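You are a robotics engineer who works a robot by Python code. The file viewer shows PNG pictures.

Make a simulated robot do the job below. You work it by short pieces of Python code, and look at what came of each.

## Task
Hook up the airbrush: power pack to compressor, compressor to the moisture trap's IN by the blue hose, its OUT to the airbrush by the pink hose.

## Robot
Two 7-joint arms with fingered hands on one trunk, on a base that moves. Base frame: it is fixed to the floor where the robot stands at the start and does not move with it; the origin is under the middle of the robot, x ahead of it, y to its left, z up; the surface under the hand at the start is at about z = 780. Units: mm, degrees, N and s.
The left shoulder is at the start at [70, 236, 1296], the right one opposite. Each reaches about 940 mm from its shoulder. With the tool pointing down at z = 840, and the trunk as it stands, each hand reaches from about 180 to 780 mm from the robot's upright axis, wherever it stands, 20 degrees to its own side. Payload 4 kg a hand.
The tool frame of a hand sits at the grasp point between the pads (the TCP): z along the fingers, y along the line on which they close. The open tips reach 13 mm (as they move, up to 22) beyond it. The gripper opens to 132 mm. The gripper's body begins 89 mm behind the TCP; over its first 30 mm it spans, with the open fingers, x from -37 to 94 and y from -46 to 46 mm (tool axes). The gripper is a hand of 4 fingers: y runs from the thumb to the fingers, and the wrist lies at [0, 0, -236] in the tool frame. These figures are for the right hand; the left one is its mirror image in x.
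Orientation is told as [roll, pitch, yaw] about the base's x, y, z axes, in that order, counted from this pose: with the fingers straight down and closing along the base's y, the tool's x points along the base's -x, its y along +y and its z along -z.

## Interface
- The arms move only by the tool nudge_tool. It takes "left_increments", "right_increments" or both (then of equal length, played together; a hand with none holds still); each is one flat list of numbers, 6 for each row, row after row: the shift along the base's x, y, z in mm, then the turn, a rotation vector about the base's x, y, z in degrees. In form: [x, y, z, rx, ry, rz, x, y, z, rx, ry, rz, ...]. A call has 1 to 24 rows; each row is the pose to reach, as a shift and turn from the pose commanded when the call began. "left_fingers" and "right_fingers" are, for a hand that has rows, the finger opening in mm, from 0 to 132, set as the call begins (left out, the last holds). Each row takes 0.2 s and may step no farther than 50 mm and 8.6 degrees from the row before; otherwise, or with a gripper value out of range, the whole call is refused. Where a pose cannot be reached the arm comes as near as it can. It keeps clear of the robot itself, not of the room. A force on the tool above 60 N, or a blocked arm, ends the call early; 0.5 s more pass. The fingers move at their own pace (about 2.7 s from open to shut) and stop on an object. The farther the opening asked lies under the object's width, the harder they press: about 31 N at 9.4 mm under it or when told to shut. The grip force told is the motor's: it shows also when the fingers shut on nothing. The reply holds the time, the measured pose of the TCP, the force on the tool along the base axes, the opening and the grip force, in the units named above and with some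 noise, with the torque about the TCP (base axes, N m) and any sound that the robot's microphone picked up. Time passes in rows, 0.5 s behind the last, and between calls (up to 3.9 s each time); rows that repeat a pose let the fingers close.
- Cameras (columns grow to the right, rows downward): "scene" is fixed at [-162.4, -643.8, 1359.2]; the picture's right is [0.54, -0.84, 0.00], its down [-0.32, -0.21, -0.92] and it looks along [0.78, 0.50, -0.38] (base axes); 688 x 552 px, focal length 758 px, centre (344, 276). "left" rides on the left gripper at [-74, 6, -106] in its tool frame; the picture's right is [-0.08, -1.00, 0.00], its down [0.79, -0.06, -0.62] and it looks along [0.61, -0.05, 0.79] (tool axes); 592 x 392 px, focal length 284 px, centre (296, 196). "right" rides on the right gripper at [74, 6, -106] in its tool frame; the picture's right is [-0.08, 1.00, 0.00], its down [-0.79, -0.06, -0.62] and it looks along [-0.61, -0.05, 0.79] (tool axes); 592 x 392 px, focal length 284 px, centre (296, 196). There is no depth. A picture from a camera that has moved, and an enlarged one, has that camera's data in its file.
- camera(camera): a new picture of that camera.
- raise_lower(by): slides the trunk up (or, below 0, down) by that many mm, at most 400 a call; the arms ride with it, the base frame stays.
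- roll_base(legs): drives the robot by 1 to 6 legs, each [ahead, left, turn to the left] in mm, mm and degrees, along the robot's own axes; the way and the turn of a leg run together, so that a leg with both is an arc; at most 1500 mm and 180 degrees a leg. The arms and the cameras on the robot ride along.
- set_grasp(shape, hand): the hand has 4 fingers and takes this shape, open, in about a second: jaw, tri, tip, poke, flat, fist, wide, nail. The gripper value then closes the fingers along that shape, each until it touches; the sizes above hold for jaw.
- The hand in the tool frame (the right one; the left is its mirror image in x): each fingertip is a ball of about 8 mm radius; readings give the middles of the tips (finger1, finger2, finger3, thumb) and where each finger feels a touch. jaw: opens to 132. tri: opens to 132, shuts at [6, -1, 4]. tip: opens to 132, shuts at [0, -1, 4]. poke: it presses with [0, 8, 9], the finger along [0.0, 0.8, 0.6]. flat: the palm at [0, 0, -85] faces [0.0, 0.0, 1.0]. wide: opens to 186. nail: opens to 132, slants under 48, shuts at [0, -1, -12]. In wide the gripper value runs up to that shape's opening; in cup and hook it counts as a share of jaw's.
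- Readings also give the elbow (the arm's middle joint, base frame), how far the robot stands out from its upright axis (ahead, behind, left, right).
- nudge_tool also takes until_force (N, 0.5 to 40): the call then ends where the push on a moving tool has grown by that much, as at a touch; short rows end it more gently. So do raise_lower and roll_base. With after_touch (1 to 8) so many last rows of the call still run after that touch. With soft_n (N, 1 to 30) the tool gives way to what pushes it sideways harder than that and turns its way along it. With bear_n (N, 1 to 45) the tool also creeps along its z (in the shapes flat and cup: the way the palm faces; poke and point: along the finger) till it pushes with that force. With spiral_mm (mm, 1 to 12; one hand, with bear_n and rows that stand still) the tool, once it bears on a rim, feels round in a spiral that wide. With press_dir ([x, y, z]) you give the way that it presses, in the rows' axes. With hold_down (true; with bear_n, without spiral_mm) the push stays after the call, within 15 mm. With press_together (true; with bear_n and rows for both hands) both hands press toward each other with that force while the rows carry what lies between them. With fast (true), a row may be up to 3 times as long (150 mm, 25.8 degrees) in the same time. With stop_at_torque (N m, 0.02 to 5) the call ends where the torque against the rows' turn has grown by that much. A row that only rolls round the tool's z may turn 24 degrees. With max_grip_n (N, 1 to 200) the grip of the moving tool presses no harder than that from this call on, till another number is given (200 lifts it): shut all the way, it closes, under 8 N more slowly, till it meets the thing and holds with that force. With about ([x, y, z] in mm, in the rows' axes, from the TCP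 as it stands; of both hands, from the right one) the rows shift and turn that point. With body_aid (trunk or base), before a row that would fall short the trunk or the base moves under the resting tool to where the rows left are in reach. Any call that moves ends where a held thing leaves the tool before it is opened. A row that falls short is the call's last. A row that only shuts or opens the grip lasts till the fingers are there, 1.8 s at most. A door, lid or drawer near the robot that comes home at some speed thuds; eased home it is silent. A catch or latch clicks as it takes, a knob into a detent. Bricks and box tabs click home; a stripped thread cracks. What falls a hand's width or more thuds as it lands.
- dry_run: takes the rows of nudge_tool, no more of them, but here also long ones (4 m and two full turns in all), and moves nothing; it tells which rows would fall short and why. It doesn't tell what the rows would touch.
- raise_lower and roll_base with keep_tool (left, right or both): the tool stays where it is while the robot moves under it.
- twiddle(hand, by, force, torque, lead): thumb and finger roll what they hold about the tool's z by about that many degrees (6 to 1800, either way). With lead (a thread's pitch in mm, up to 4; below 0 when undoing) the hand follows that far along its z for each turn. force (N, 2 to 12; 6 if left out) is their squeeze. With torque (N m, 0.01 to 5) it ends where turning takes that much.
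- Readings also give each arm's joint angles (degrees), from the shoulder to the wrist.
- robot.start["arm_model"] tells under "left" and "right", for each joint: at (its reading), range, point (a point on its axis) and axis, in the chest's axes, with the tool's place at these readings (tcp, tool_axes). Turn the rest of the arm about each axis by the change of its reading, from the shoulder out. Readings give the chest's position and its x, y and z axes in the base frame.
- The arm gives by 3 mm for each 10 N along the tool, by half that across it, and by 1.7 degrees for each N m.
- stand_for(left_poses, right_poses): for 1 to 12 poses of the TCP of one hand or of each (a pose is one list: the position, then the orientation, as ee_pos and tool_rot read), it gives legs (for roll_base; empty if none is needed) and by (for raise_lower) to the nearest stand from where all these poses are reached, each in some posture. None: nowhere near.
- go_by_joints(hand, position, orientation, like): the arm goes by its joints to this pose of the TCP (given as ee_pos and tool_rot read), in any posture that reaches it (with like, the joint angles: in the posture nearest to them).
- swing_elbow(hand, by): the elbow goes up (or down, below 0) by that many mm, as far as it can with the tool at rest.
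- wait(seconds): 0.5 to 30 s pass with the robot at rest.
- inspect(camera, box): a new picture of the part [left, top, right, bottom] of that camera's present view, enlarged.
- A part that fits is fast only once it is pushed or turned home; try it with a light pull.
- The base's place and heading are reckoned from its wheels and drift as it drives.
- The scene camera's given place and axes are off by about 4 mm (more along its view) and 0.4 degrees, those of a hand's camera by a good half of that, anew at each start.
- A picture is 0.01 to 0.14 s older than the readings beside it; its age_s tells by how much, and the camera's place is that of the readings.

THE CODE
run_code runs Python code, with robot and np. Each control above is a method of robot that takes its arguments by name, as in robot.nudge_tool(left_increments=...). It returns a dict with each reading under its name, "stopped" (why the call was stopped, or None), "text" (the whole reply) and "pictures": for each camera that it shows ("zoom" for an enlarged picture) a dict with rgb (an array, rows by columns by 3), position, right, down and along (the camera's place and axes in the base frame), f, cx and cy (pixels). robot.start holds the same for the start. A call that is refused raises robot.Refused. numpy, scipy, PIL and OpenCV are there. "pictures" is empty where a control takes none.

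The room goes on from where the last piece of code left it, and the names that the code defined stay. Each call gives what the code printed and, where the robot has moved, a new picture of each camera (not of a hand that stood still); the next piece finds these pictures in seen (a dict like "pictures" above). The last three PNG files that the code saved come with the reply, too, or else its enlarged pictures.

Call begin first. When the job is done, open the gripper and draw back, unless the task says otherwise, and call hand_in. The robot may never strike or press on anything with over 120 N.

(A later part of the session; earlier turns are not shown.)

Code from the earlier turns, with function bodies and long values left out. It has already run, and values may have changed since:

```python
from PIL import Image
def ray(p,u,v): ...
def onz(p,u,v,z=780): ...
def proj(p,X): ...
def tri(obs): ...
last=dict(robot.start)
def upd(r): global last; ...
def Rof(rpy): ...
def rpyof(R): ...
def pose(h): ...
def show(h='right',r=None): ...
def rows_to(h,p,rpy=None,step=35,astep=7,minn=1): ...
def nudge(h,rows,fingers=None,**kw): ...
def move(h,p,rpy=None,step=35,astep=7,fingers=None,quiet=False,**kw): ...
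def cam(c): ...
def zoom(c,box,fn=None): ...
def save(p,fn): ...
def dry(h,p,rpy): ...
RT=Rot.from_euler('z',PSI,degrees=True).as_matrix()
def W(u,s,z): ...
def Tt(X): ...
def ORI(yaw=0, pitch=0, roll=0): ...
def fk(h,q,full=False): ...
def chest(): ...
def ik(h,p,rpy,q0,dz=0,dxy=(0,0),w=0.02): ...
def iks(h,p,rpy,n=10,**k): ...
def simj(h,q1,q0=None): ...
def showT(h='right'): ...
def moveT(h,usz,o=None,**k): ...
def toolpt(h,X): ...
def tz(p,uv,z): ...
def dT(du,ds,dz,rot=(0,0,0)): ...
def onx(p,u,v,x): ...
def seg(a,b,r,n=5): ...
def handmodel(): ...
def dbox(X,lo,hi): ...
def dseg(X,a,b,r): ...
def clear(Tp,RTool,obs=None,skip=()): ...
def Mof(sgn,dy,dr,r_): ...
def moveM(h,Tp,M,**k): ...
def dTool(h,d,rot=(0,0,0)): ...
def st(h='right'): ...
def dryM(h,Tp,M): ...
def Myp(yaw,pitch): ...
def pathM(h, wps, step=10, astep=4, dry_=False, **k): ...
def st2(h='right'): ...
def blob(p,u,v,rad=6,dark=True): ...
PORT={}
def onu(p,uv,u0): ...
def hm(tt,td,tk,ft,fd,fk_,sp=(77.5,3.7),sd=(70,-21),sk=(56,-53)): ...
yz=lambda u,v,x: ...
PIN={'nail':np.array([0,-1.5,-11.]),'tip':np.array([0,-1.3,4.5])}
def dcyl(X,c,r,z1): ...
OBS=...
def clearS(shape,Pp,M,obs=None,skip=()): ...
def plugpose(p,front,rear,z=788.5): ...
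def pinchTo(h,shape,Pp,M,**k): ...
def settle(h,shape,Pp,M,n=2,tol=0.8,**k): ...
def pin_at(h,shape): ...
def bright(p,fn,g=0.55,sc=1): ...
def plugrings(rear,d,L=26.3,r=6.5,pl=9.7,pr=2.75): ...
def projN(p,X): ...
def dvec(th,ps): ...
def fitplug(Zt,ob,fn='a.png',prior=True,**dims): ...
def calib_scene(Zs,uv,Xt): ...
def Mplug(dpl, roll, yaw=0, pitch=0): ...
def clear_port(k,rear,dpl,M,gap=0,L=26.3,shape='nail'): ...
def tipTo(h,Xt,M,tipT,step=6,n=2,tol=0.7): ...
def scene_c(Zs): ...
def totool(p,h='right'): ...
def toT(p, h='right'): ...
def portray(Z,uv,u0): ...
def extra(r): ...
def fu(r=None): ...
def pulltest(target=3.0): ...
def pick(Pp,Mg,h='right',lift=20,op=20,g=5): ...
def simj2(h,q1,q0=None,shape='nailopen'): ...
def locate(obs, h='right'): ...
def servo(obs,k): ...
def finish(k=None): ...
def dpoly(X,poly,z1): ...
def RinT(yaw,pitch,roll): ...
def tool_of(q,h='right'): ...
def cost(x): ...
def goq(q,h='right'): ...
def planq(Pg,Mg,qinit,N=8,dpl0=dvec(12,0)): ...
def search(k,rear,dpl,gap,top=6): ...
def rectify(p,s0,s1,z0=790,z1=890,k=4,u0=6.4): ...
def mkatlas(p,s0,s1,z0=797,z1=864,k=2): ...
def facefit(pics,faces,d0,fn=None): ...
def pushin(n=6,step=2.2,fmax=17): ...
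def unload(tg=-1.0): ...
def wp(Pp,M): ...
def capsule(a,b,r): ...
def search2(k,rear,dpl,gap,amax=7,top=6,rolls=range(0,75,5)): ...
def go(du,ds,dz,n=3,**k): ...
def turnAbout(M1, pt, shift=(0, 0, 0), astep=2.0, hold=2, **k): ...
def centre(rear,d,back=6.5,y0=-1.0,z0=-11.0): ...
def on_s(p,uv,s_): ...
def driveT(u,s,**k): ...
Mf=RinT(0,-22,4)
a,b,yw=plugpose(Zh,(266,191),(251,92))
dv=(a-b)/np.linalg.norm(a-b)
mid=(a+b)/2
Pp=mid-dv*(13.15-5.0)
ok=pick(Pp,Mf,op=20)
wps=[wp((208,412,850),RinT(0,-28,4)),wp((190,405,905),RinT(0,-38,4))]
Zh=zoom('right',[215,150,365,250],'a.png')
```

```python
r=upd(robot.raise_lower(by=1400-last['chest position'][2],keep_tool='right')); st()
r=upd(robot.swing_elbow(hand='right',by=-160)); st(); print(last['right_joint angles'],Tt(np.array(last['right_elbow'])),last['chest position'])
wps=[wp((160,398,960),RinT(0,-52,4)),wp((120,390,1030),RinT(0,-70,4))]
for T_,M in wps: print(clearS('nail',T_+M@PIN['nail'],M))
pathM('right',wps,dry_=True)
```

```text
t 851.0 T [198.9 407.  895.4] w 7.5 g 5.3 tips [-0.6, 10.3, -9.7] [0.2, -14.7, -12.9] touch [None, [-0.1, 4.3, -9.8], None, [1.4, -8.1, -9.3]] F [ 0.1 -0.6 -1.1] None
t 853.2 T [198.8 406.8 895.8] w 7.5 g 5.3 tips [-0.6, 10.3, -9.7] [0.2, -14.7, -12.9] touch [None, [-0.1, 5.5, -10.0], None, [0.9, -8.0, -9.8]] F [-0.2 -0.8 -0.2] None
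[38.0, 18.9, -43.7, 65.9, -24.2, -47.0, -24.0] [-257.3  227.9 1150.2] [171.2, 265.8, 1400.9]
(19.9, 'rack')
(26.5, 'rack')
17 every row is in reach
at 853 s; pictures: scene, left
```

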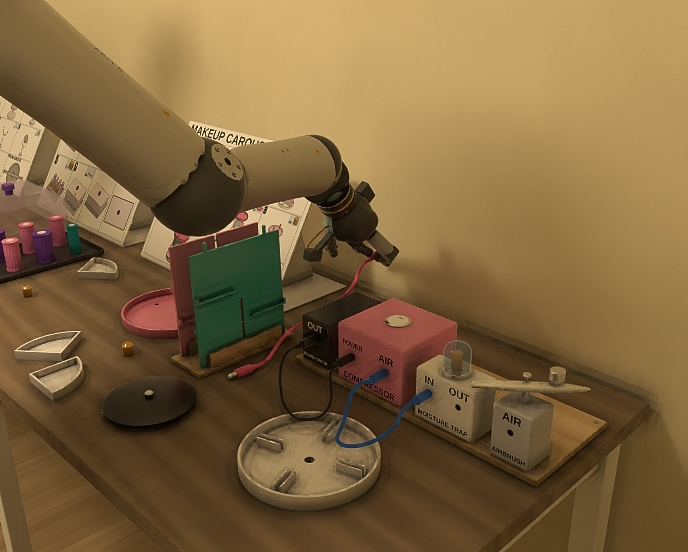

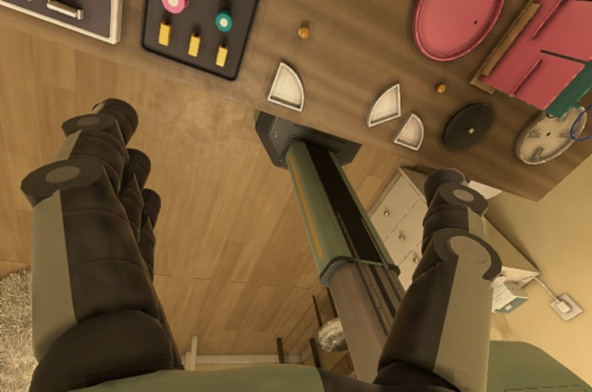

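```python
r=pathM('right',wps,step=9,astep=3,until_force=4); st2(); print(last['right_joint angles'],Tt(np.array(last['right_elbow'])),last['chest position'])
if last.get('right_touch'):
    driveT(-670,560,keep_tool='right'); st2(); print(last['right_joint angles'],Tt(np.array(last['right_elbow'])),last['chest position'])
Zh=zoom('right',[215,150,365,250],'a.png')
```

```text
end err [-0.4 -1.4  1.9] []
t 859.6 T [ 129.9  390.3 1028.3] w 7.5 g 5.0 tips [-0.6, 10.3, -9.7] [0.2, -14.7, -12.9] touch [None, [0.5, 4.6, -10.1], None, [1.7, -8.3, -9.0]] F [-0.9 -0.7 -0.7] None
    spare [23.7, 82.7, 1.5] [-23.4, 82.2, 2.6]
[29.7, 38.0, -66.7, 101.8, 35.2, -45.5, -43.6] [-327.5  129.8 1154.4] [170.2, 266.5, 1400.4]
base [-671.4  558.7    0. ] [46.0, 289.9, -13.0] None
t 862.7 T [ 129.2  390.4 1028.1] w 7.4 g 5.2 tips [-0.6, 10.3, -9.7] [0.2, -14.7, -12.9] touch [None, [0.2, 5.2, -9.4], None, [0.3, -8.1, -10.2]] F [-0.6 -0.2 -1. ] None
    spare [23.7, 82.7, 1.5] [-23.4, 82.2, 2.6]
[40.0, 27.1, -60.5, 77.2, 16.7, -36.6, -33.9] [-386.8  186.7 1163.3] [50.1, 291.3, 1400.5]
at 864 s; pictures: scene, right, left, a.png
```

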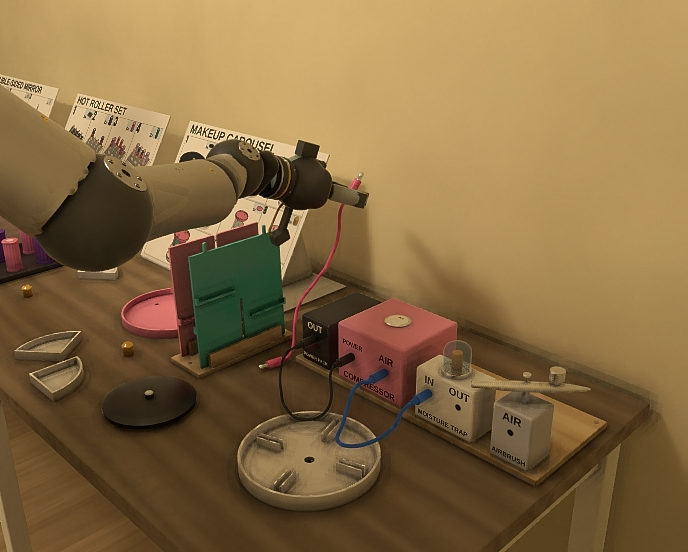

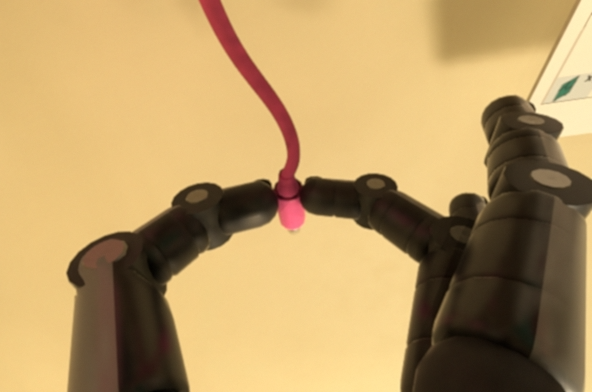

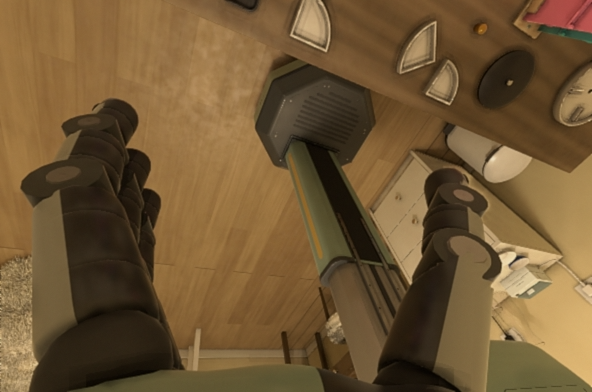

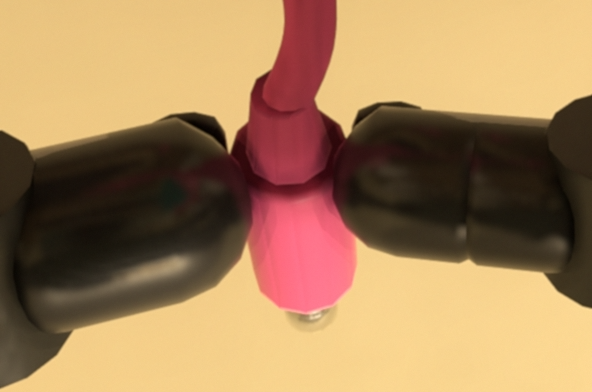

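```python
wps=[wp((75,398,1090),RinT(0,-84,4)),wp((45,402,1150),RinT(0,-92,4)),wp((40,400,1230),RinT(0,-95,4))]
for T_,M in wps: print(clearS('nail',T_+M@PIN['nail'],M))
pathM('right',wps,dry_=True)
r=pathM('right',wps,step=8,astep=3,until_force=4); st2(); print(last['right_joint angles'],Tt(np.array(last['right_elbow'])),last['chest position'])
Zh=zoom('right',[215,150,365,250],'a.png')
```

```text
(38.4, 'rack')
(70.1, 'rack')
(140.7, 'rack')
25 every row is in reach
end err [-2.  -1.1 -0.8] []
t 875.3 T [  48.9  400.3 1230.3] w 7.2 g 5.6 tips [0.2, 10.7, -9.9] [-0.8, -14.7, -13.0] touch [None, [-1.0, 5.2, -8.8], None, [1.2, -7.9, -10.5]] F [ 0.3 -0.  -0.7] None
    spare [23.2, 82.0, 1.0] [-23.4, 82.2, 2.6]
[39.8, 34.5, -66.5, 105.6, 52.2, -38.2, -59.7] [-404.3  147.  1173.9] [51.0, 292.0, 1399.2]
at 875 s; pictures: scene, right, a.png
```

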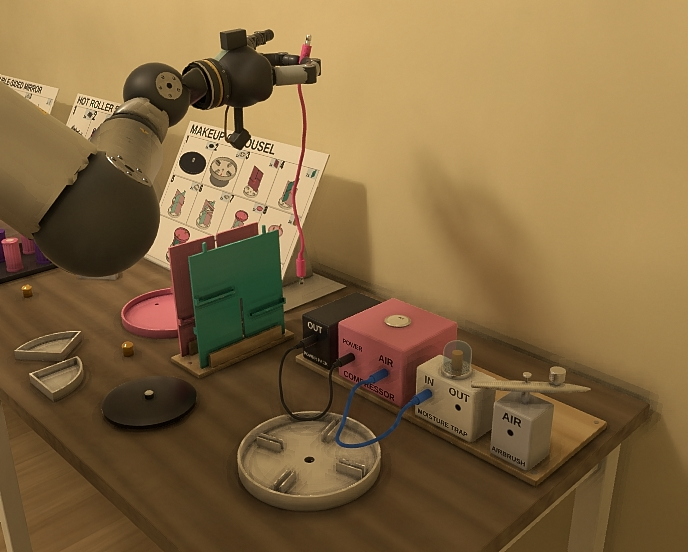

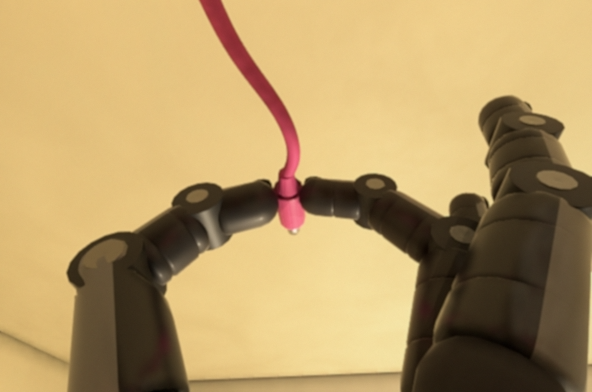

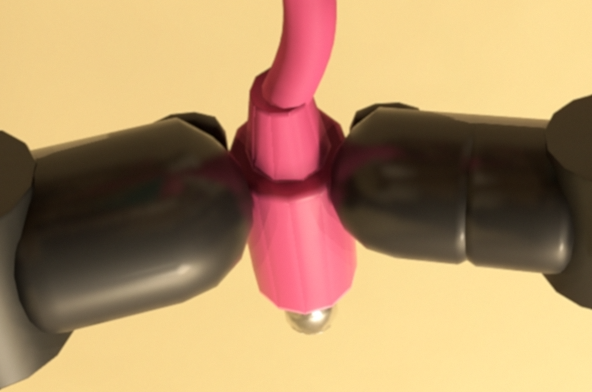

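```python
def chain(wl,bu,bs,cz,q0=None,verbose=True):
    bT=Tt(np.r_[last['robot x, y, heading'][:2],0]); d=RT@np.array([bu-bT[0],bs-bT[1],0]); q=np.array(last['right_joint angles'] if q0 is None else q0,float); worst=99
    for T_,M in wl:
        q,e,mg,el=ik('right',W(*T_),rpyof(RT@M),q,dz=cz-last['chest position'][2],dxy=d[:2]); worst=min(worst,mg if e<1 else -e)
        if verbose: print('  ',T_.round(0),q.round(0),'e %.0f mg %.0f'%(e,mg),'elbow',Tt(el).round(0))
    return worst
def laypath(y0):
    return [wp((-150,150,1200),RinT(y0/2,-95,4)),wp((-312,10,1190),RinT(y0,-95,4)),wp((-312,10,1110),RinT(y0,-95,4)),wp((-240,28,1088),RinT(y0*0.75,-85,4)),wp((-165,48,1035),RinT(y0*0.45,-68,6)),wp((-105,66,960),RinT(y0*0.2,-50,12)),wp((-72,76,880),RinT(0,-30,30)),wp((-50,80,838),RinT(0,-18,46))]
for bu,bs,cz,y0 in ((-690,400,1430,-40),(-700,350,1430,0),(-690,420,1430,-60),(-800,400,1430,-20)):
    print(bu,bs,cz,y0); chain(laypath(y0),bu,bs,cz)
```

```text
-690 400 1430 -40
   [-139.  148. 1201.] [ -11.   11.  -30.  126.   53.  -11. -100.] e 0 mg 18 elbow [-662.  116. 1088.]
   [-303.    4. 1191.] [-37.  11. -18. 140.  59.   1. -97.] e 0 mg 4 elbow [-807.  114. 1138.]
   [-303.    4. 1111.] [-37.   9. -15. 126.  57.   8. -85.] e 0 mg 18 elbow [-809.  126. 1137.]
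   [-230.   24. 1087.] [-29.  18. -17. 125.  52. -11. -83.] e 0 mg 19 elbow [-763.   72. 1125.]
   [-155.   47. 1031.] [-17.  38. -23. 118.  38. -37. -59.] e 0 mg 26 elbow [-682.  -35. 1152.]
   [-96.  68. 953.] [ -2.  45. -21. 103. -10. -37. -22.] e 0 mg 41 elbow [-606.  -69. 1175.]
   [-66.  82. 872.] [ 24.  41. -31.  65. -46.  -5. -11.] e 0 mg 38 elbow [-492.  -52. 1194.]
   [-47.  89. 832.] [  51.   24. -110.   10.    0.   61.   42.] e 3 mg 8 elbow [-377.   50. 1214.]
-700 350 1430 0
   [-139.  151. 1201.] [  5.  41. -54. 127.  59. -21. -76.] e 0 mg 17 elbow [-594.  -91. 1154.]
   [-301.   11. 1191.] [-47.  68. -29. 140.  70.   3. -58.] e 0 mg 4 elbow [-725. -199. 1314.]
   [-301.   11. 1111.] [-41.  57. -32. 125.  63.  10. -54.] e 0 mg 19 elbow [-752. -163. 1260.]
   [-229.   30. 1087.] [-24.  59. -38. 124.  54. -10. -53.] e 0 mg 20 elbow [-697. -170. 1243.]
   [-155.   50. 1031.] [ -3.  60. -46. 118.  32. -31. -38.] e 0 mg 26 elbow [-626. -173. 1237.]
   [-97.  69. 953.] [ 14.  53. -45. 102.  -7. -33. -12.] e 0 mg 42 elbow [-563. -149. 1217.]
   [-66.  82. 872.] [ 31.  43. -50.  70. -36.  -4.   1.] e 0 mg 48 elbow [-480. -107. 1213.]
   [-47.  89. 832.] [  53.   25. -107.   21.   -8.   52.   37.] e 0 mg 19 elbow [-378.   -6. 1228.]
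-690 420 1430 -60
   [-140.  146. 1201.] [  -9.    3.  -28.  122.   58.   -7. -106.] e 0 mg 22 elbow [-648.  184. 1083.]
   [-305.    1. 1191.] [ -24.   -6.  -15.  133.   67.    8. -110.] e 0 mg 11 elbow [-735.  233. 1103.]
   [-305.    1. 1111.] [-25.  -6. -12. 119.  66.  13. -95.] e 0 mg 17 elbow [-742.  234. 1106.]
   [-231.   21. 1087.] [-22.   3. -14. 120.  58.  -7. -94.] e 0 mg 24 elbow [-728.  180. 1098.]
   [-155.   45. 1031.] [-16.  26. -18. 117.  44. -37. -71.] e 0 mg 27 elbow [-685.   47. 1117.]
   [-96.  67. 953.] [ -5.  38. -13. 103. -11. -39. -28.] e 0 mg 41 elbow [-622.  -22. 1152.]
   [-66.  82. 872.] [ 23.  39. -23.  61. -50.  -7. -17.] e 0 mg 34 elbow [-492.  -25. 1187.]
   [-47.  89. 832.] [  51.   25. -110.   10.    0.   61.   42.] e 7 mg 8 elbow [-380.   62. 1216.]
-800 400 1430 -20
   [-139.  150. 1201.] [ 16.  34. -48. 110.  56. -26. -71.] e 0 mg 28 elbow [-634.   -8. 1146.]
   [-301.    8. 1191.] [-26.  37. -17. 131.  52. -15. -73.] e 0 mg 13 elbow [-834.  -34. 1164.]
   [-301.    8. 1111.] [-26.  30. -17. 118.  48.  -3. -69.] e 0 mg 26 elbow [-845.    1. 1144.]
   [-229.   27. 1087.] [-13.  38. -24. 113.  43. -20. -61.] e 0 mg 31 elbow [-774.  -38. 1152.]
   [-155.   48. 1031.] [  3.  44. -29. 103.  17. -34. -40.] e 0 mg 41 elbow [-697.  -65. 1173.]
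   [-96.  68. 953.] [ 19.  38. -28.  81. -19. -30. -23.] e 0 mg 61 elbow [-617.  -38. 1174.]
   [-66.  82. 872.] [ 58.  28. -88.  26. -27.  27.  13.] e 0 mg 24 elbow [-464.   27. 1261.]
   [-47.  89. 832.] [  56.   20. -114.   10.    0.   46.   48.] e 56 mg 8 elbow [-465.   73. 1230.]
at 875 s; pictures: none, as the robot has not moved
```

```python
wps=[wp((-20,360,1240),RinT(0,-95,4)),wp((-90,250,1235),RinT(-10,-95,4))]
pathM('right',wps,dry_=True)
r=pathM('right',wps,step=8,astep=3,until_force=4); st2()
if last.get('right_touch'):
    driveT(-690,380,keep_tool='right'); st2(); print(last['right_joint angles'],Tt(np.array(last['right_elbow'])),last['chest position'])
    wps=[wp((-170,120,1210),RinT(-25,-95,4)),wp((-290,20,1160),RinT(-40,-95,4))]
    pathM('right',wps+laypath(-40)[2:],dry_=True)
```

```text
23 every row is in reach
end err [ 0.2 -1.6  0.1] []
t 884.9 T [ -78.7  247.9 1236.2] w 7.2 g 4.6 tips [0.2, 10.7, -9.9] [-0.8, -14.7, -13.0] touch [None, [0.0, 5.0, -9.0], None, [0.9, -7.8, -9.8]] F [0.1 0.1 0.3] None
    spare [23.2, 82.0, 1.0] [-23.4, 82.2, 2.6]
base [-686.7  381.1    0. ] [-6.8, 119.6, -12.9] None
t 889.7 T [ -77.3  252.  1235.7] w 7.1 g 4.8 tips [0.2, 10.7, -9.9] [-0.8, -14.7, -13.0] touch [None, [-0.3, 4.8, -8.3], None, [1.3, -8.8, -9.2]] F [ 0.3  0.4 -0.7] None
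    spare [23.2, 82.0, 1.0] [-23.4, 82.2, 2.6]
[27.7, 20.0, -67.1, 118.5, 83.3, -31.3, -100.3] [-457.3   50.4 1105.4] [-7.9, 120.8, 1400.1]
83 right hand would fall short: row 24 (row 24: the arm can't take that pose from this posture; short by 7.0 mm and 3.0 degrees; another posture of the arm reaches the last pose; with body_aid the robot looks for a place from which the rows are in reach)
at 890 s; pictures: scene, right, left
```

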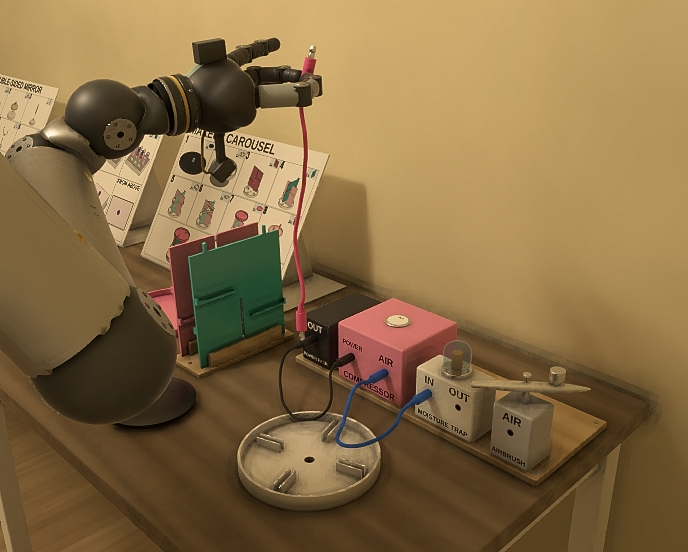

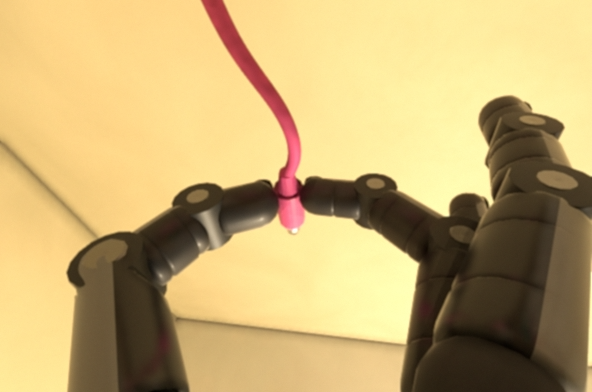

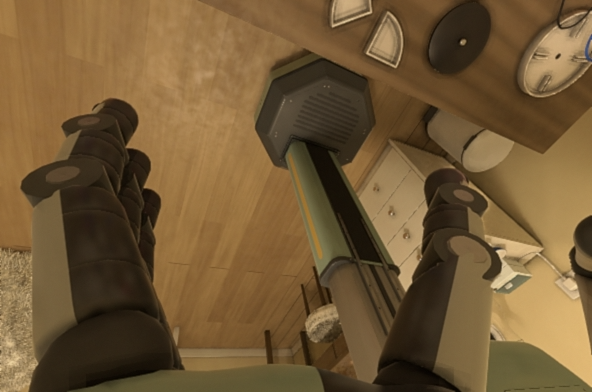

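```python
r=pathM('right',wps,step=8,astep=3,until_force=4); st2(); print(last['right_joint angles'],Tt(np.array(last['right_elbow'])),last['chest position'])
upd(robot.wait(seconds=1.0))
Zl=zoom('left',[452,40,592,180],'a.png'); Zh=zoom('right',[215,150,365,250],'b.png')
```

```text
end err [-2.7  2.4  0.5] []
t 904.3 T [-283.4   16.4 1161.6] w 6.0 g 4.8 tips [0.2, 9.5, -9.9] [0.3, -13.5, -12.5] touch [None, [-1.2, 4.8, -5.0], None, [-3.1, -8.5, -6.2]] F [-0.1 -0.4 -1.4] None
    spare [23.2, 82.0, 1.0] [-23.4, 82.2, 2.6]
[-28.2, 14.8, -29.2, 137.9, 70.7, 1.5, -102.3] [-761.8   73.2 1086.3] [-9.5, 122.4, 1400.7]
at 906 s; pictures: scene, right, a.png, b.png
```

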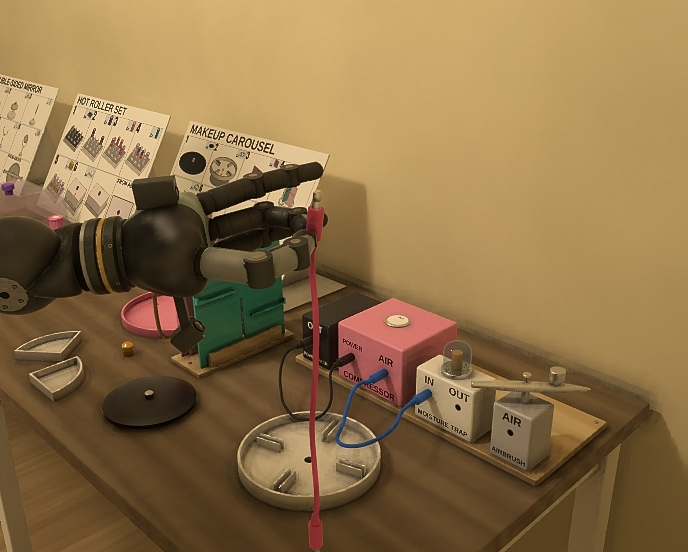

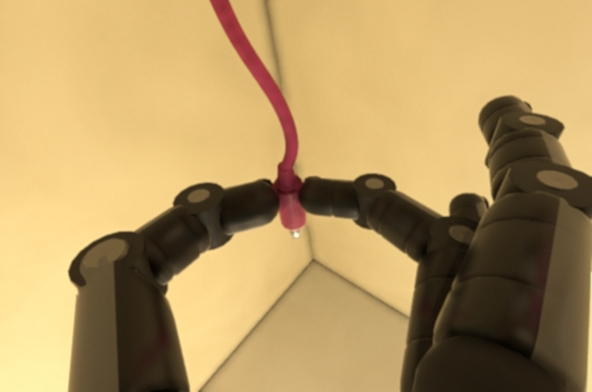

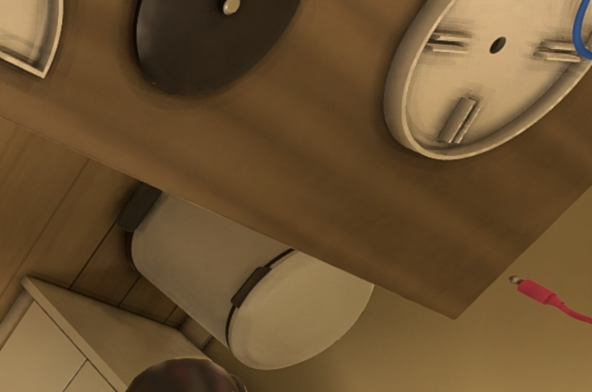

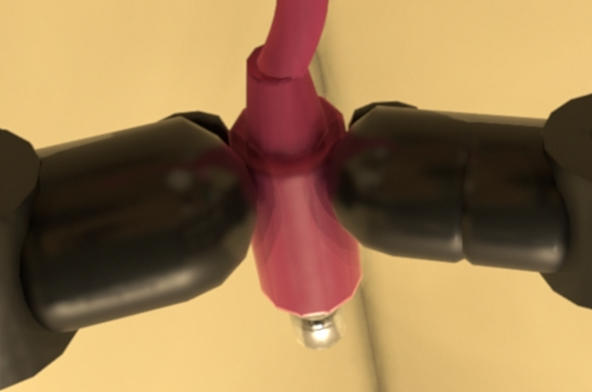

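```python
X=tri([(seen['scene'],316,521),(Zl,553,299)]); print(X)
X=X[0] if isinstance(X,tuple) else X
print(Tt(X),pin_at('right','nail'),'corner',tz(Zl,(455,319),782),tz(Zl,(590,186),782))
```

```text
(array([ 303.6, -310.8,  873.8]), [array([-0.8,  0.7]), array([ 1.4, -0.4])])
[-291.8   26.6  873.8] [-292.4   22.8 1160.5] corner [-348.4  -37.5  782. ] [-197.5  -37.8  782. ]
at 906 s; pictures: none, as the robot has not moved
```

```python
wps=[wp((-314,18,1125),RinT(-40,-95,4)),wp((-312,19,1108),RinT(-40,-95,4)),wp((-278,28,1099),RinT(-36,-90,4)),wp((-212,42,1076),RinT(-28,-78,4)),wp((-148,54,1031),RinT(-18,-62,6)),wp((-96,65,966),RinT(-8,-46,12))]
pathM('right',wps,dry_=True)
r=pathM('right',wps,step=8,astep=3,until_force=4); st2(); print(last['right_joint angles'],Tt(np.array(last['right_elbow'])),last['chest position'])
Zl=zoom('left',[452,40,592,180],'a.png')
```

```text
38 every row is in reach
end err [ 3.  -1.8  0.2] []
t 920.7 T [-84.7  65.1 959. ] w 6.0 g 4.9 tips [0.2, 9.5, -9.9] [0.3, -13.5, -12.5] touch [None, [-2.6, 4.8, -5.3], None, [-1.4, -7.0, -4.8]] F [-0.2  0.2  0.7] None
    spare [23.2, 82.0, 1.0] [-23.4, 82.2, 2.6]
[-2.3, 24.2, 1.5, 106.7, -30.8, -49.7, -33.4] [-605.3    1.2 1082.6] [-6.7, 121.6, 1399.9]
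at 921 s; pictures: scene, right, a.png
```

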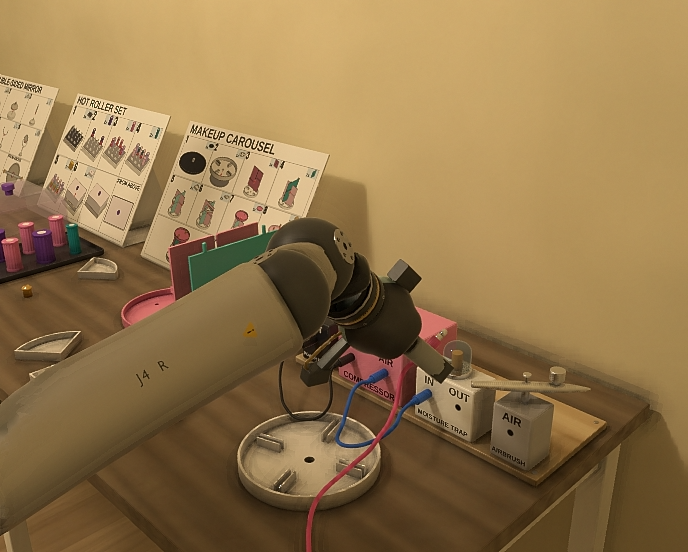

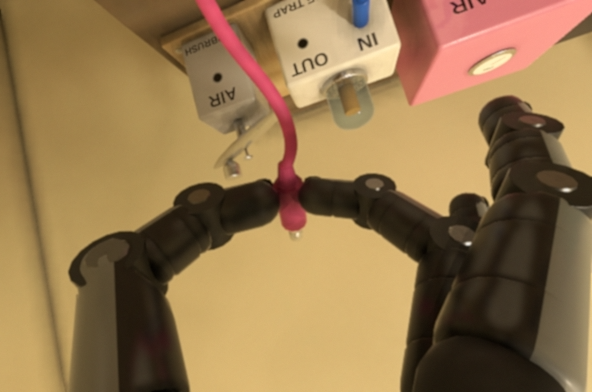

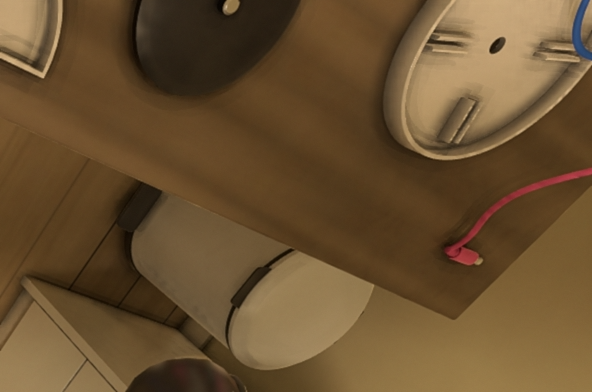

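```python
plugpose(Zl,(474,259),(455,254))
driveT(-628,348,keep_tool='right'); st2()
wps=[wp((-72,72,900),RinT(0,-28,25))]
r=pathM('right',wps,step=8,astep=3,until_force=4); st2(); print(last['right_joint angles'],Tt(np.array(last['right_elbow'])),last['chest position'])
Zl=zoom('left',[452,70,592,210],'a.png'); Zh=zoom('right',[215,150,365,250]); Image.fromarray((255*(Zh['rgb']/255.)**0.55).astype(np.uint8)).save('b.png')
```

```text
front [-292.9   21.2  788.5] rear [-296.5   48.1  788.5] len 27.2 yaw -82.4
base [-631.7  346.9    0. ] [39.7, 74.5, -13.0] None
t 922.9 T [-84.7  66.2 959. ] w 6.0 g 4.7 tips [0.2, 9.5, -9.9] [0.3, -13.5, -12.5] touch [None, [-2.5, 4.7, -4.8], None, [-1.6, -7.9, -4.8]] F [ 0.3 -0.3  0.4] None
    spare [23.2, 82.0, 1.0] [-23.4, 82.2, 2.6]
end err [ 0.5  0.2 -1.5] []
t 926.1 T [-66.4  77.6 890.3] w 5.9 g 4.6 tips [0.2, 9.5, -9.9] [0.3, -13.5, -12.5] touch [None, [-0.2, 4.8, -6.0], None, [-0.5, -8.0, -4.7]] F [-0.2 -0.1 -0.6] None
    spare [23.2, 82.0, 1.0] [-23.4, 82.2, 2.6]
[6.2, 25.7, 3.7, 90.5, -65.9, -36.8, -15.0] [-497.6  -41.3 1092.8] [43.5, 76.5, 1398.5]
at 927 s; pictures: scene, right, left, a.png, b.png
```

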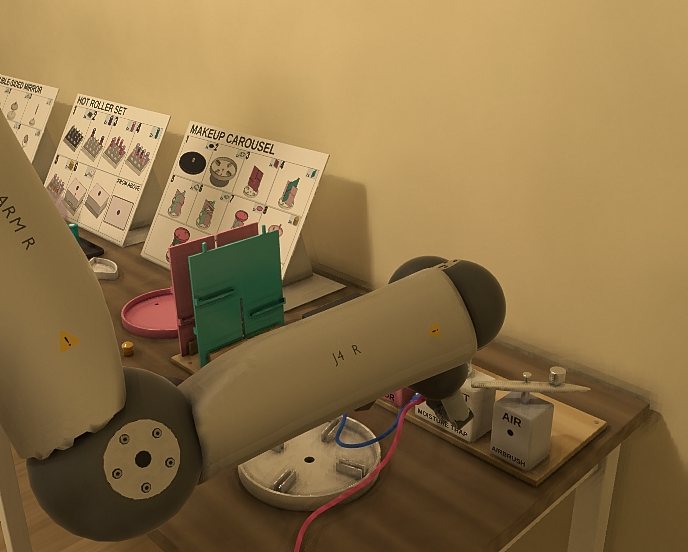

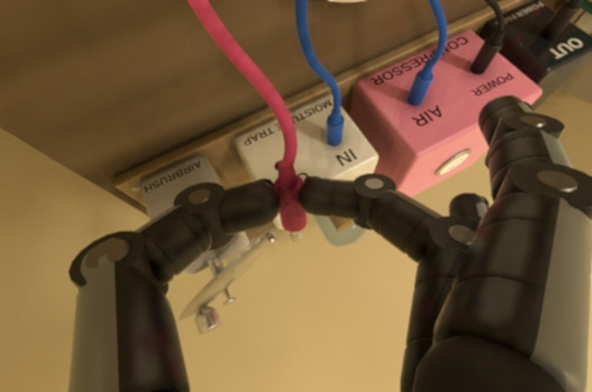

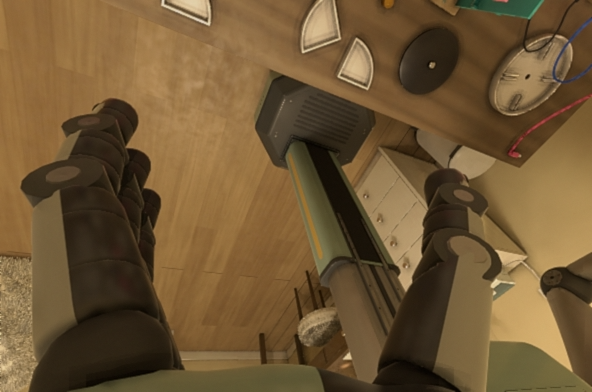

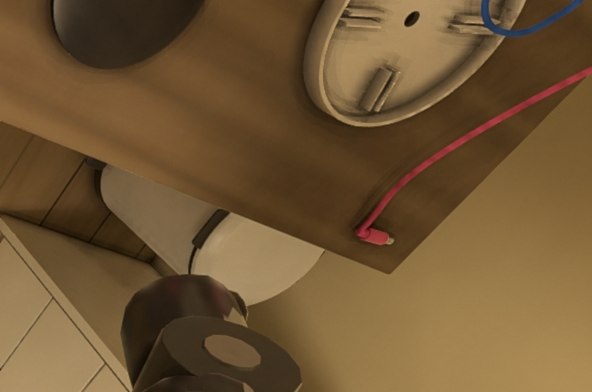

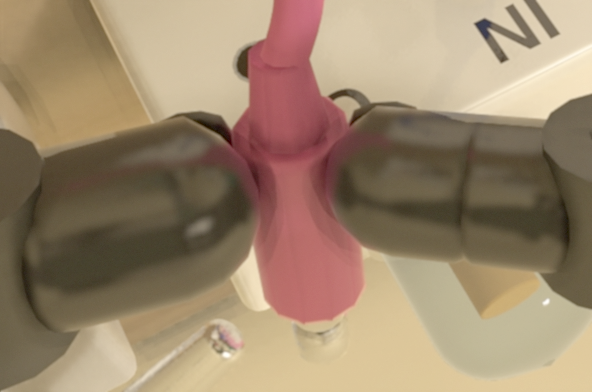

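```python
plugpose(Zl,(384,239),(364,234))
ob=dict(rear_l=232,rear_r=349,rear_b=163,front_l=259,front_r=363,front_b=321,pin_b=363,pin_x=320)
rear_,d_=fitplug(totool(Zh),ob,prior=False,pl=12.3,pr=3.5)
for gap in (5,0):
  for ro in (35,40,45,50,55):
    print(gap,ro,[clear_port('OUT',rear_,d_,Mplug(d_,ro,yaw=y_,pitch=p_),gap=gap) for y_,p_ in ((0,0),(0,-3),(-2,-2),(2,-2))])
```

```text
front [-315.5   15.1  788.5] rear [-318.8   44.1  788.5] len 29.2 yaw -83.5
rear [ 3.2 -3.  -4.7] theta 3.4 psi 0.3 axis at x=0 [ 0.  -2.9 -4.5] res [ 0.1 -0.5 -1.2  1.7 -0.2  3.7 -2.5 -1.2]
5 35 [(-0.7, 'trap'), (0.6, 'trap'), (-1.2, 'trap'), (1.9, 'trap')]
5 40 [(4.6, 'trap'), (5.6, 'trap'), (4.4, 'trap'), (6.4, 'trap')]
5 45 [(8.6, 'bowl'), (9.9, 'block'), (9.9, 'bowl'), (7.6, 'block')]
5 50 [(2.5, 'block'), (4.1, 'block'), (6.2, 'block'), (1.0, 'block')]
5 55 [(-2.2, 'block'), (-0.4, 'block'), (2.3, 'block'), (-4.2, 'block')]
0 35 [(-1.9, 'trap'), (-1.8, 'trap'), (-1.9, 'trap'), (-1.3, 'trap')]
0 40 [(4.0, 'trap'), (4.1, 'trap'), (4.0, 'trap'), (4.3, 'trap')]
0 45 [(4.0, 'bowl'), (6.9, 'block'), (5.3, 'bowl'), (5.1, 'block')]
0 50 [(-0.9, 'block'), (0.3, 'block'), (2.3, 'block'), (-2.2, 'block')]
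0 55 [(-6.6, 'block'), (-5.0, 'block'), (-2.4, 'block'), (-8.6, 'block')]
at 927 s; pictures: a.png
```

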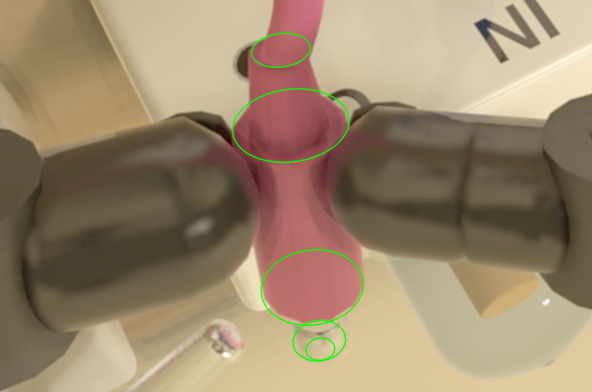

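```python
Mi=Mplug(d_,44,yaw=0,pitch=-2.5); tipT=rear_+d_*38.6
X=PORT['OUT']-[16,0,0]
wps=[(X+[-22,-3,22]-Mplug(d_,38,pitch=-12)@tipT,Mplug(d_,38,pitch=-12)),(X+[-10,0,2]-Mi@tipT,Mi),(X-Mi@tipT,Mi)]
for T_,M in wps: print(clearS('nail',T_+M@PIN['nail'],M))
pathM('right',wps+[(X+[30,0,0]-Mi@tipT,Mi)],dry_=True)
r=pathM('right',wps,step=5,astep=2.5,until_force=3); st2(); print(last['right_joint angles'],Tt(np.array(last['right_elbow'])),last['chest position'])
P,R=pose('right'); print(Tt(P+R@tipT))
Zp=zoom('right',[262,212,338,263],'a.png'); Zs=zoom('scene',[380,330,560,480],'b.png')
```

```text
(48.3, 'table')
(30.4, 'brush')
(21.8, 'brush')
16 every row is in reach
end err [ 0.9 -0.7  1.3] []
t 931.0 T [-43.5  84.7 836.5] w 5.3 g 4.9 tips [0.4, 11.4, -9.9] [0.3, -13.5, -12.5] touch [None, [0.2, 5.5, -6.5], None, [0.0, -7.3, -3.2]] F [-0.  -0.7 -0.9] None
    spare [22.4, 83.3, 1.8] [-23.4, 82.2, 2.6]
[54.9, 26.3, -69.2, 17.5, -69.8, 31.7, -19.1] [-291.4  -17.6 1221.2] [44.5, 75.8, 1400.8]
[ -8.5  79.4 839. ]
at 931 s; pictures: scene, right, a.png, b.png
```

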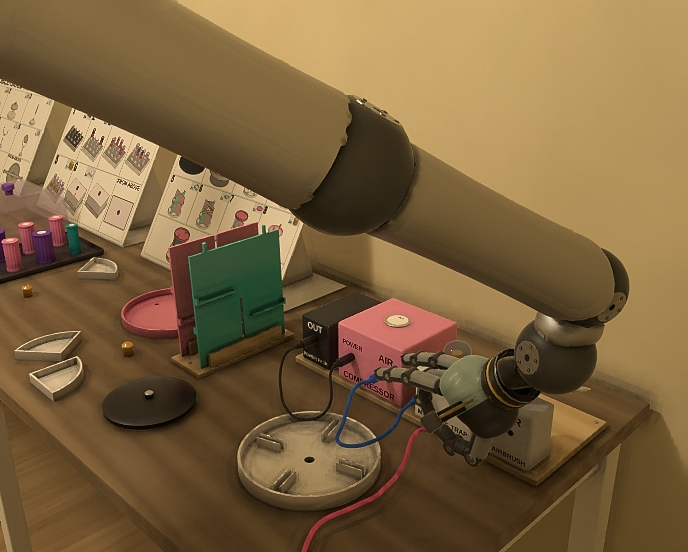

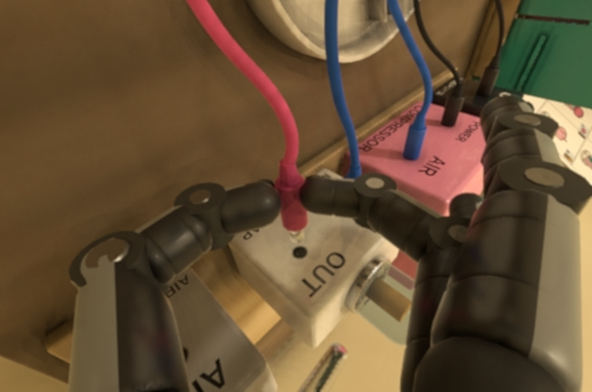

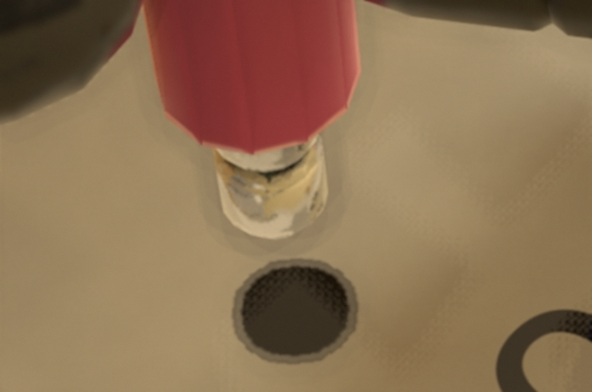

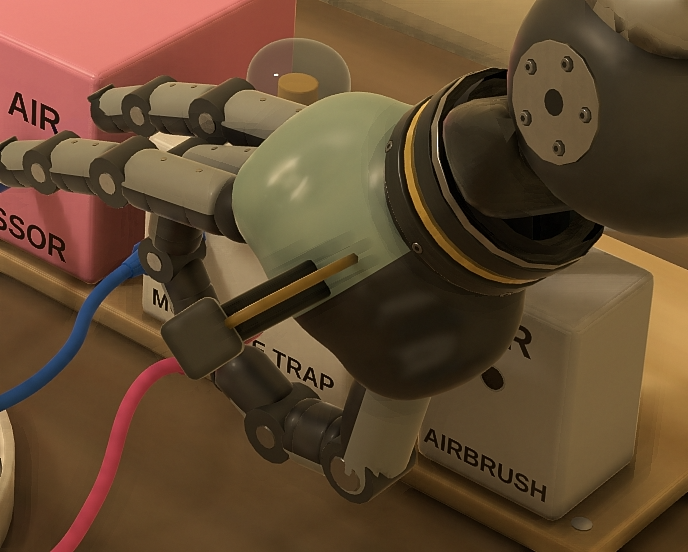

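```python
r=upd(robot.raise_lower(by=-130,keep_tool='right')); st2(); print(last['right_joint angles'],Tt(np.array(last['right_elbow'])),last['chest position'])
Zp=zoom('right',[262,212,338,263],'a.png'); P,R=pose('right'); print(Tt(P+R@tipT))
```

```text
t 936.6 T [-44.1  85.7 838.6] w 4.9 g 4.7 tips [-0.1, 10.0, -9.8] [0.3, -13.5, -12.5] touch [None, [0.0, 4.4, -4.1], None, [-0.1, -7.6, -2.8]] F [-0.1 -0.3  1.3] None
    spare [22.4, 83.3, 1.8] [-23.4, 82.2, 2.6]
[44.3, 41.3, -34.7, 58.9, -83.4, 5.9, -0.7] [-355.9 -105.2 1095.1] [44.8, 75.2, 1271.9]
[ -9.1  80.5 841.2]
at 937 s; pictures: scene, left, a.png
```

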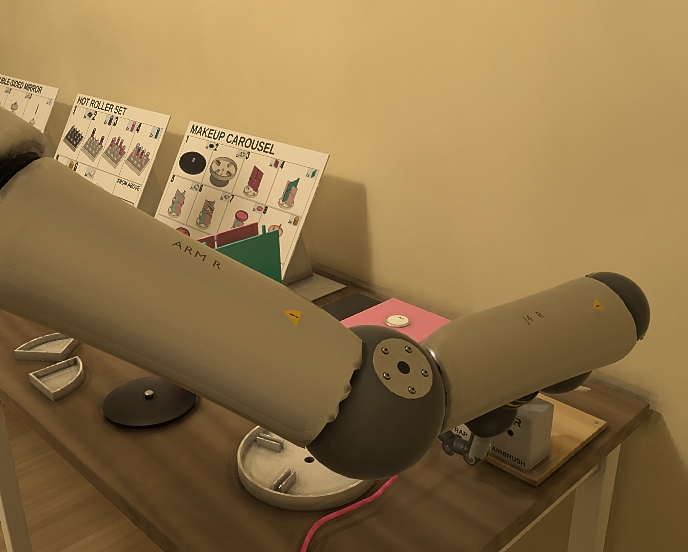

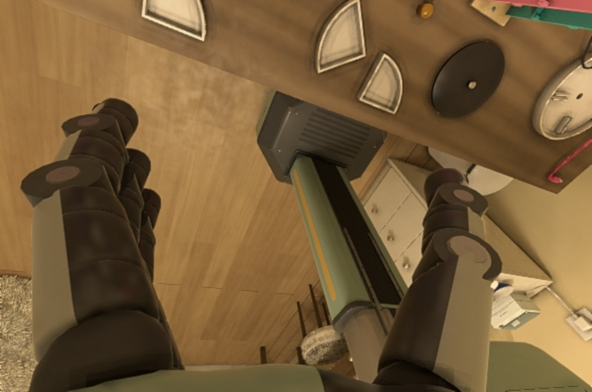

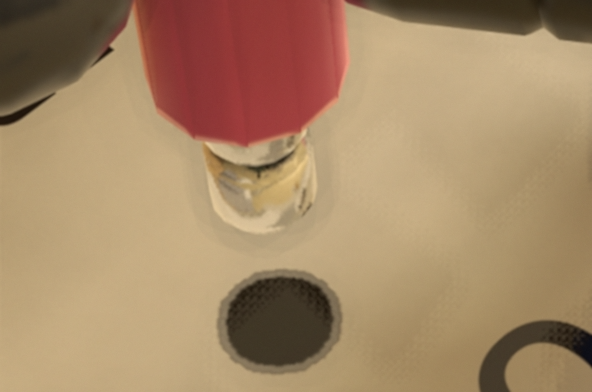

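```python
def ringmove(Z,ring,rw,pinend,rc=149.5,Dn=10.13):
    q=toT(Z); o,d=ray(q,*ring); d=d/np.linalg.norm(d); Xr=o+d*Dn*Z['f']/rw
    o,d=ray(q,*pinend); d=d/np.linalg.norm(d); Xp=o+d*rc
    print('ring',Xr,'pin',Xp,'move',Xr-Xp); return Xr-Xp
ringmove(Zp,(280,321),124,(262,187))
r=upd(robot.swing_elbow(hand='right',by=60)); st2(); print(last['right_joint angles'],Tt(np.array(last['right_elbow'])),last['chest position'])
Zp=zoom('right',[262,212,338,263],'a.png'); P,R=pose('right'); print(Tt(P+R@tipT))
```

```text
ring [ 18.   87.  833.8] pin [-11.   80.5 840.9] move [28.9  6.5 -7.1]
t 938.0 T [-44.2  85.7 838.5] w 4.9 g 4.8 tips [-0.1, 10.0, -9.8] [0.3, -13.5, -12.5] touch [None, [0.0, 4.8, -3.6], None, [0.0, -8.7, -4.4]] F [ 0.8 -0.1  0. ] None
    spare [22.4, 83.3, 1.8] [-23.4, 82.2, 2.6]
[57.7, 50.6, -69.3, 67.2, -63.3, 26.0, 12.6] [-355.4 -141.2 1148.4] [44.6, 75.2, 1271.4]
[ -9.1  80.4 841. ]
at 938 s; pictures: scene, a.png
```

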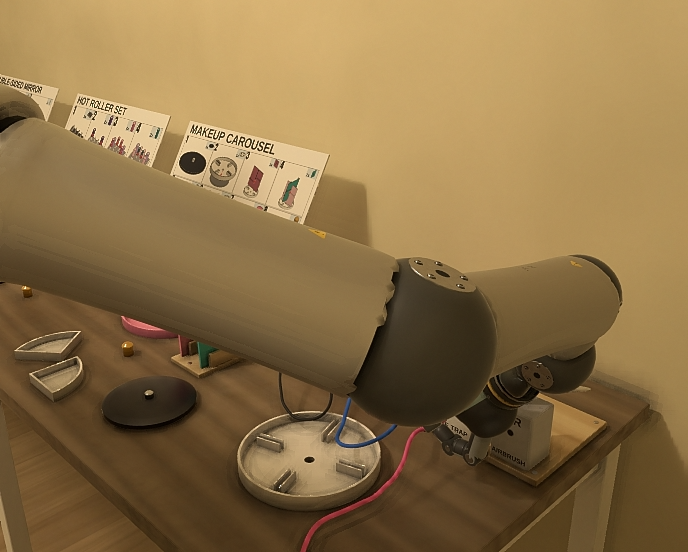

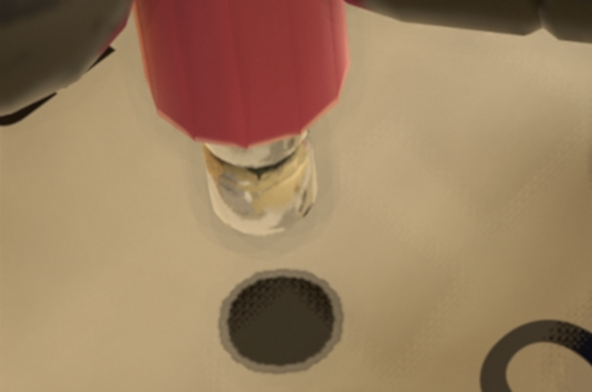

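```python
for u0 in (6.6,10.5): print(portray(Zp,(281,321),u0))
go(11,3.0,-3.2,n=4,until_force=2.5); P,R=pose('right'); print(Tt(P+R@tipT),clearS('nail',pin_at('right','nail'),RT.T@R))
Zp=zoom('right',[262,212,338,263],'a.png')
```

```text
[  6.6  81.8 839.8]
[ 10.5  83.6 837.7]
moved [10.8  2.1 -4.9] F [ 0.   0.1 -0.3] None
[  1.6  82.6 836.1] (14.0, 'brush')
at 940 s; pictures: scene, right, a.png
```

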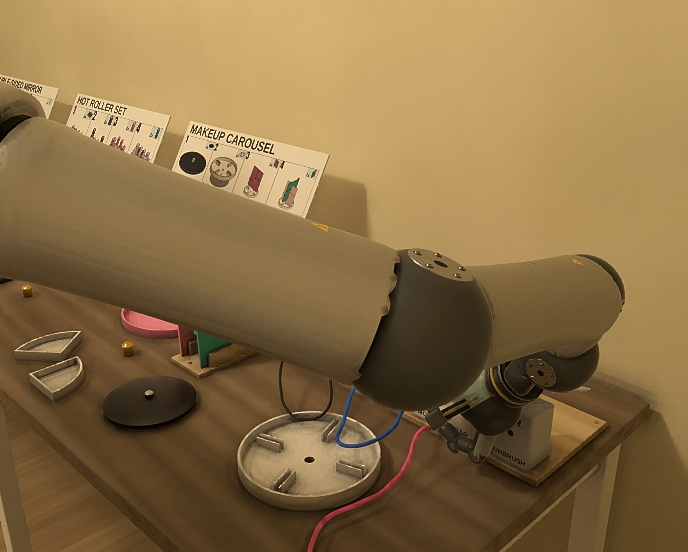

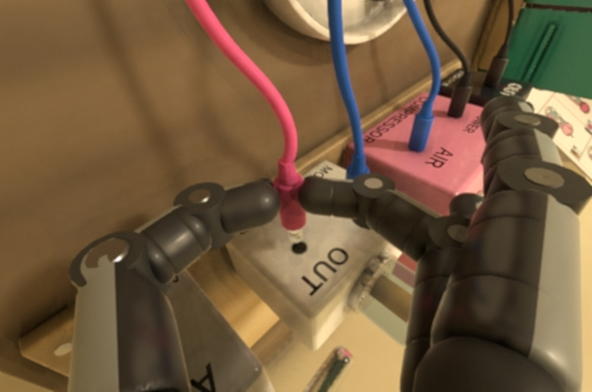

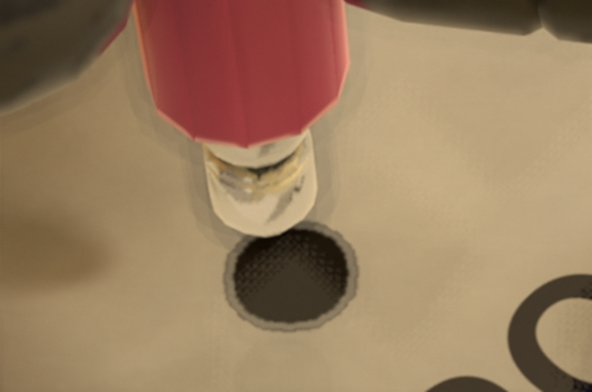

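```python
m=ringmove(Zp,(291,275),134,(262,189),rc=152)
for u0 in (10.5,13): print(portray(Zp,(291,275),u0))
go(6.5,2.0,1.2,n=4,until_force=2.5); P,R=pose('right'); print(Tt(P+R@tipT),clearS('nail',pin_at('right','nail'),RT.T@R))
Zp=zoom('right',[262,212,338,263],'a.png')
```

```text
ring [ 15.9  86.7 833.4] pin [  1.8  83.5 834.7] move [14.2  3.2 -1.4]
[ 10.5  84.1 836.4]
[ 13.   85.3 835. ]
moved [5.7 2.9 1.2] F [ 0.2  0.2 -0.4] None
[  7.4  85.5 837.3] (11.8, 'trap')
at 942 s; pictures: scene, right, a.png
```

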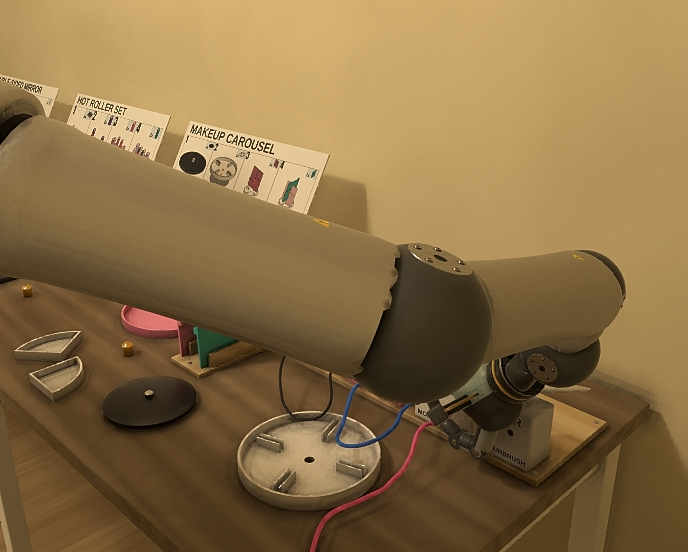

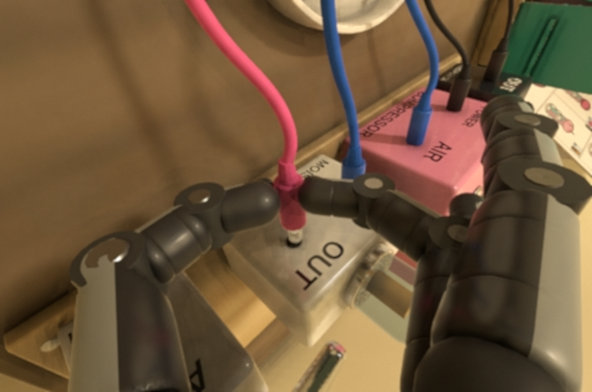

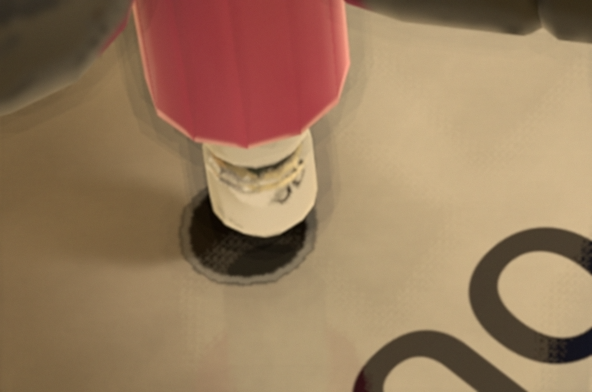

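```python
go(3,-1.0,-1.0,n=3,until_force=2.0); P,R=pose('right'); print(Tt(P+R@tipT),clearS('nail',pin_at('right','nail'),RT.T@R))
Zp=zoom('right',[262,212,338,263]); Image.fromarray(np.clip((Zp['rgb'].astype(float)-90)*2.0+70,0,255).astype(np.uint8)).save('a.png')
```

```text
moved [ 2.9 -0.9  0.7] F [-0.3  0.  -0.1] None
[ 10.2  84.5 838. ] (10.7, 'trap')
at 943 s; pictures: scene, a.png
```

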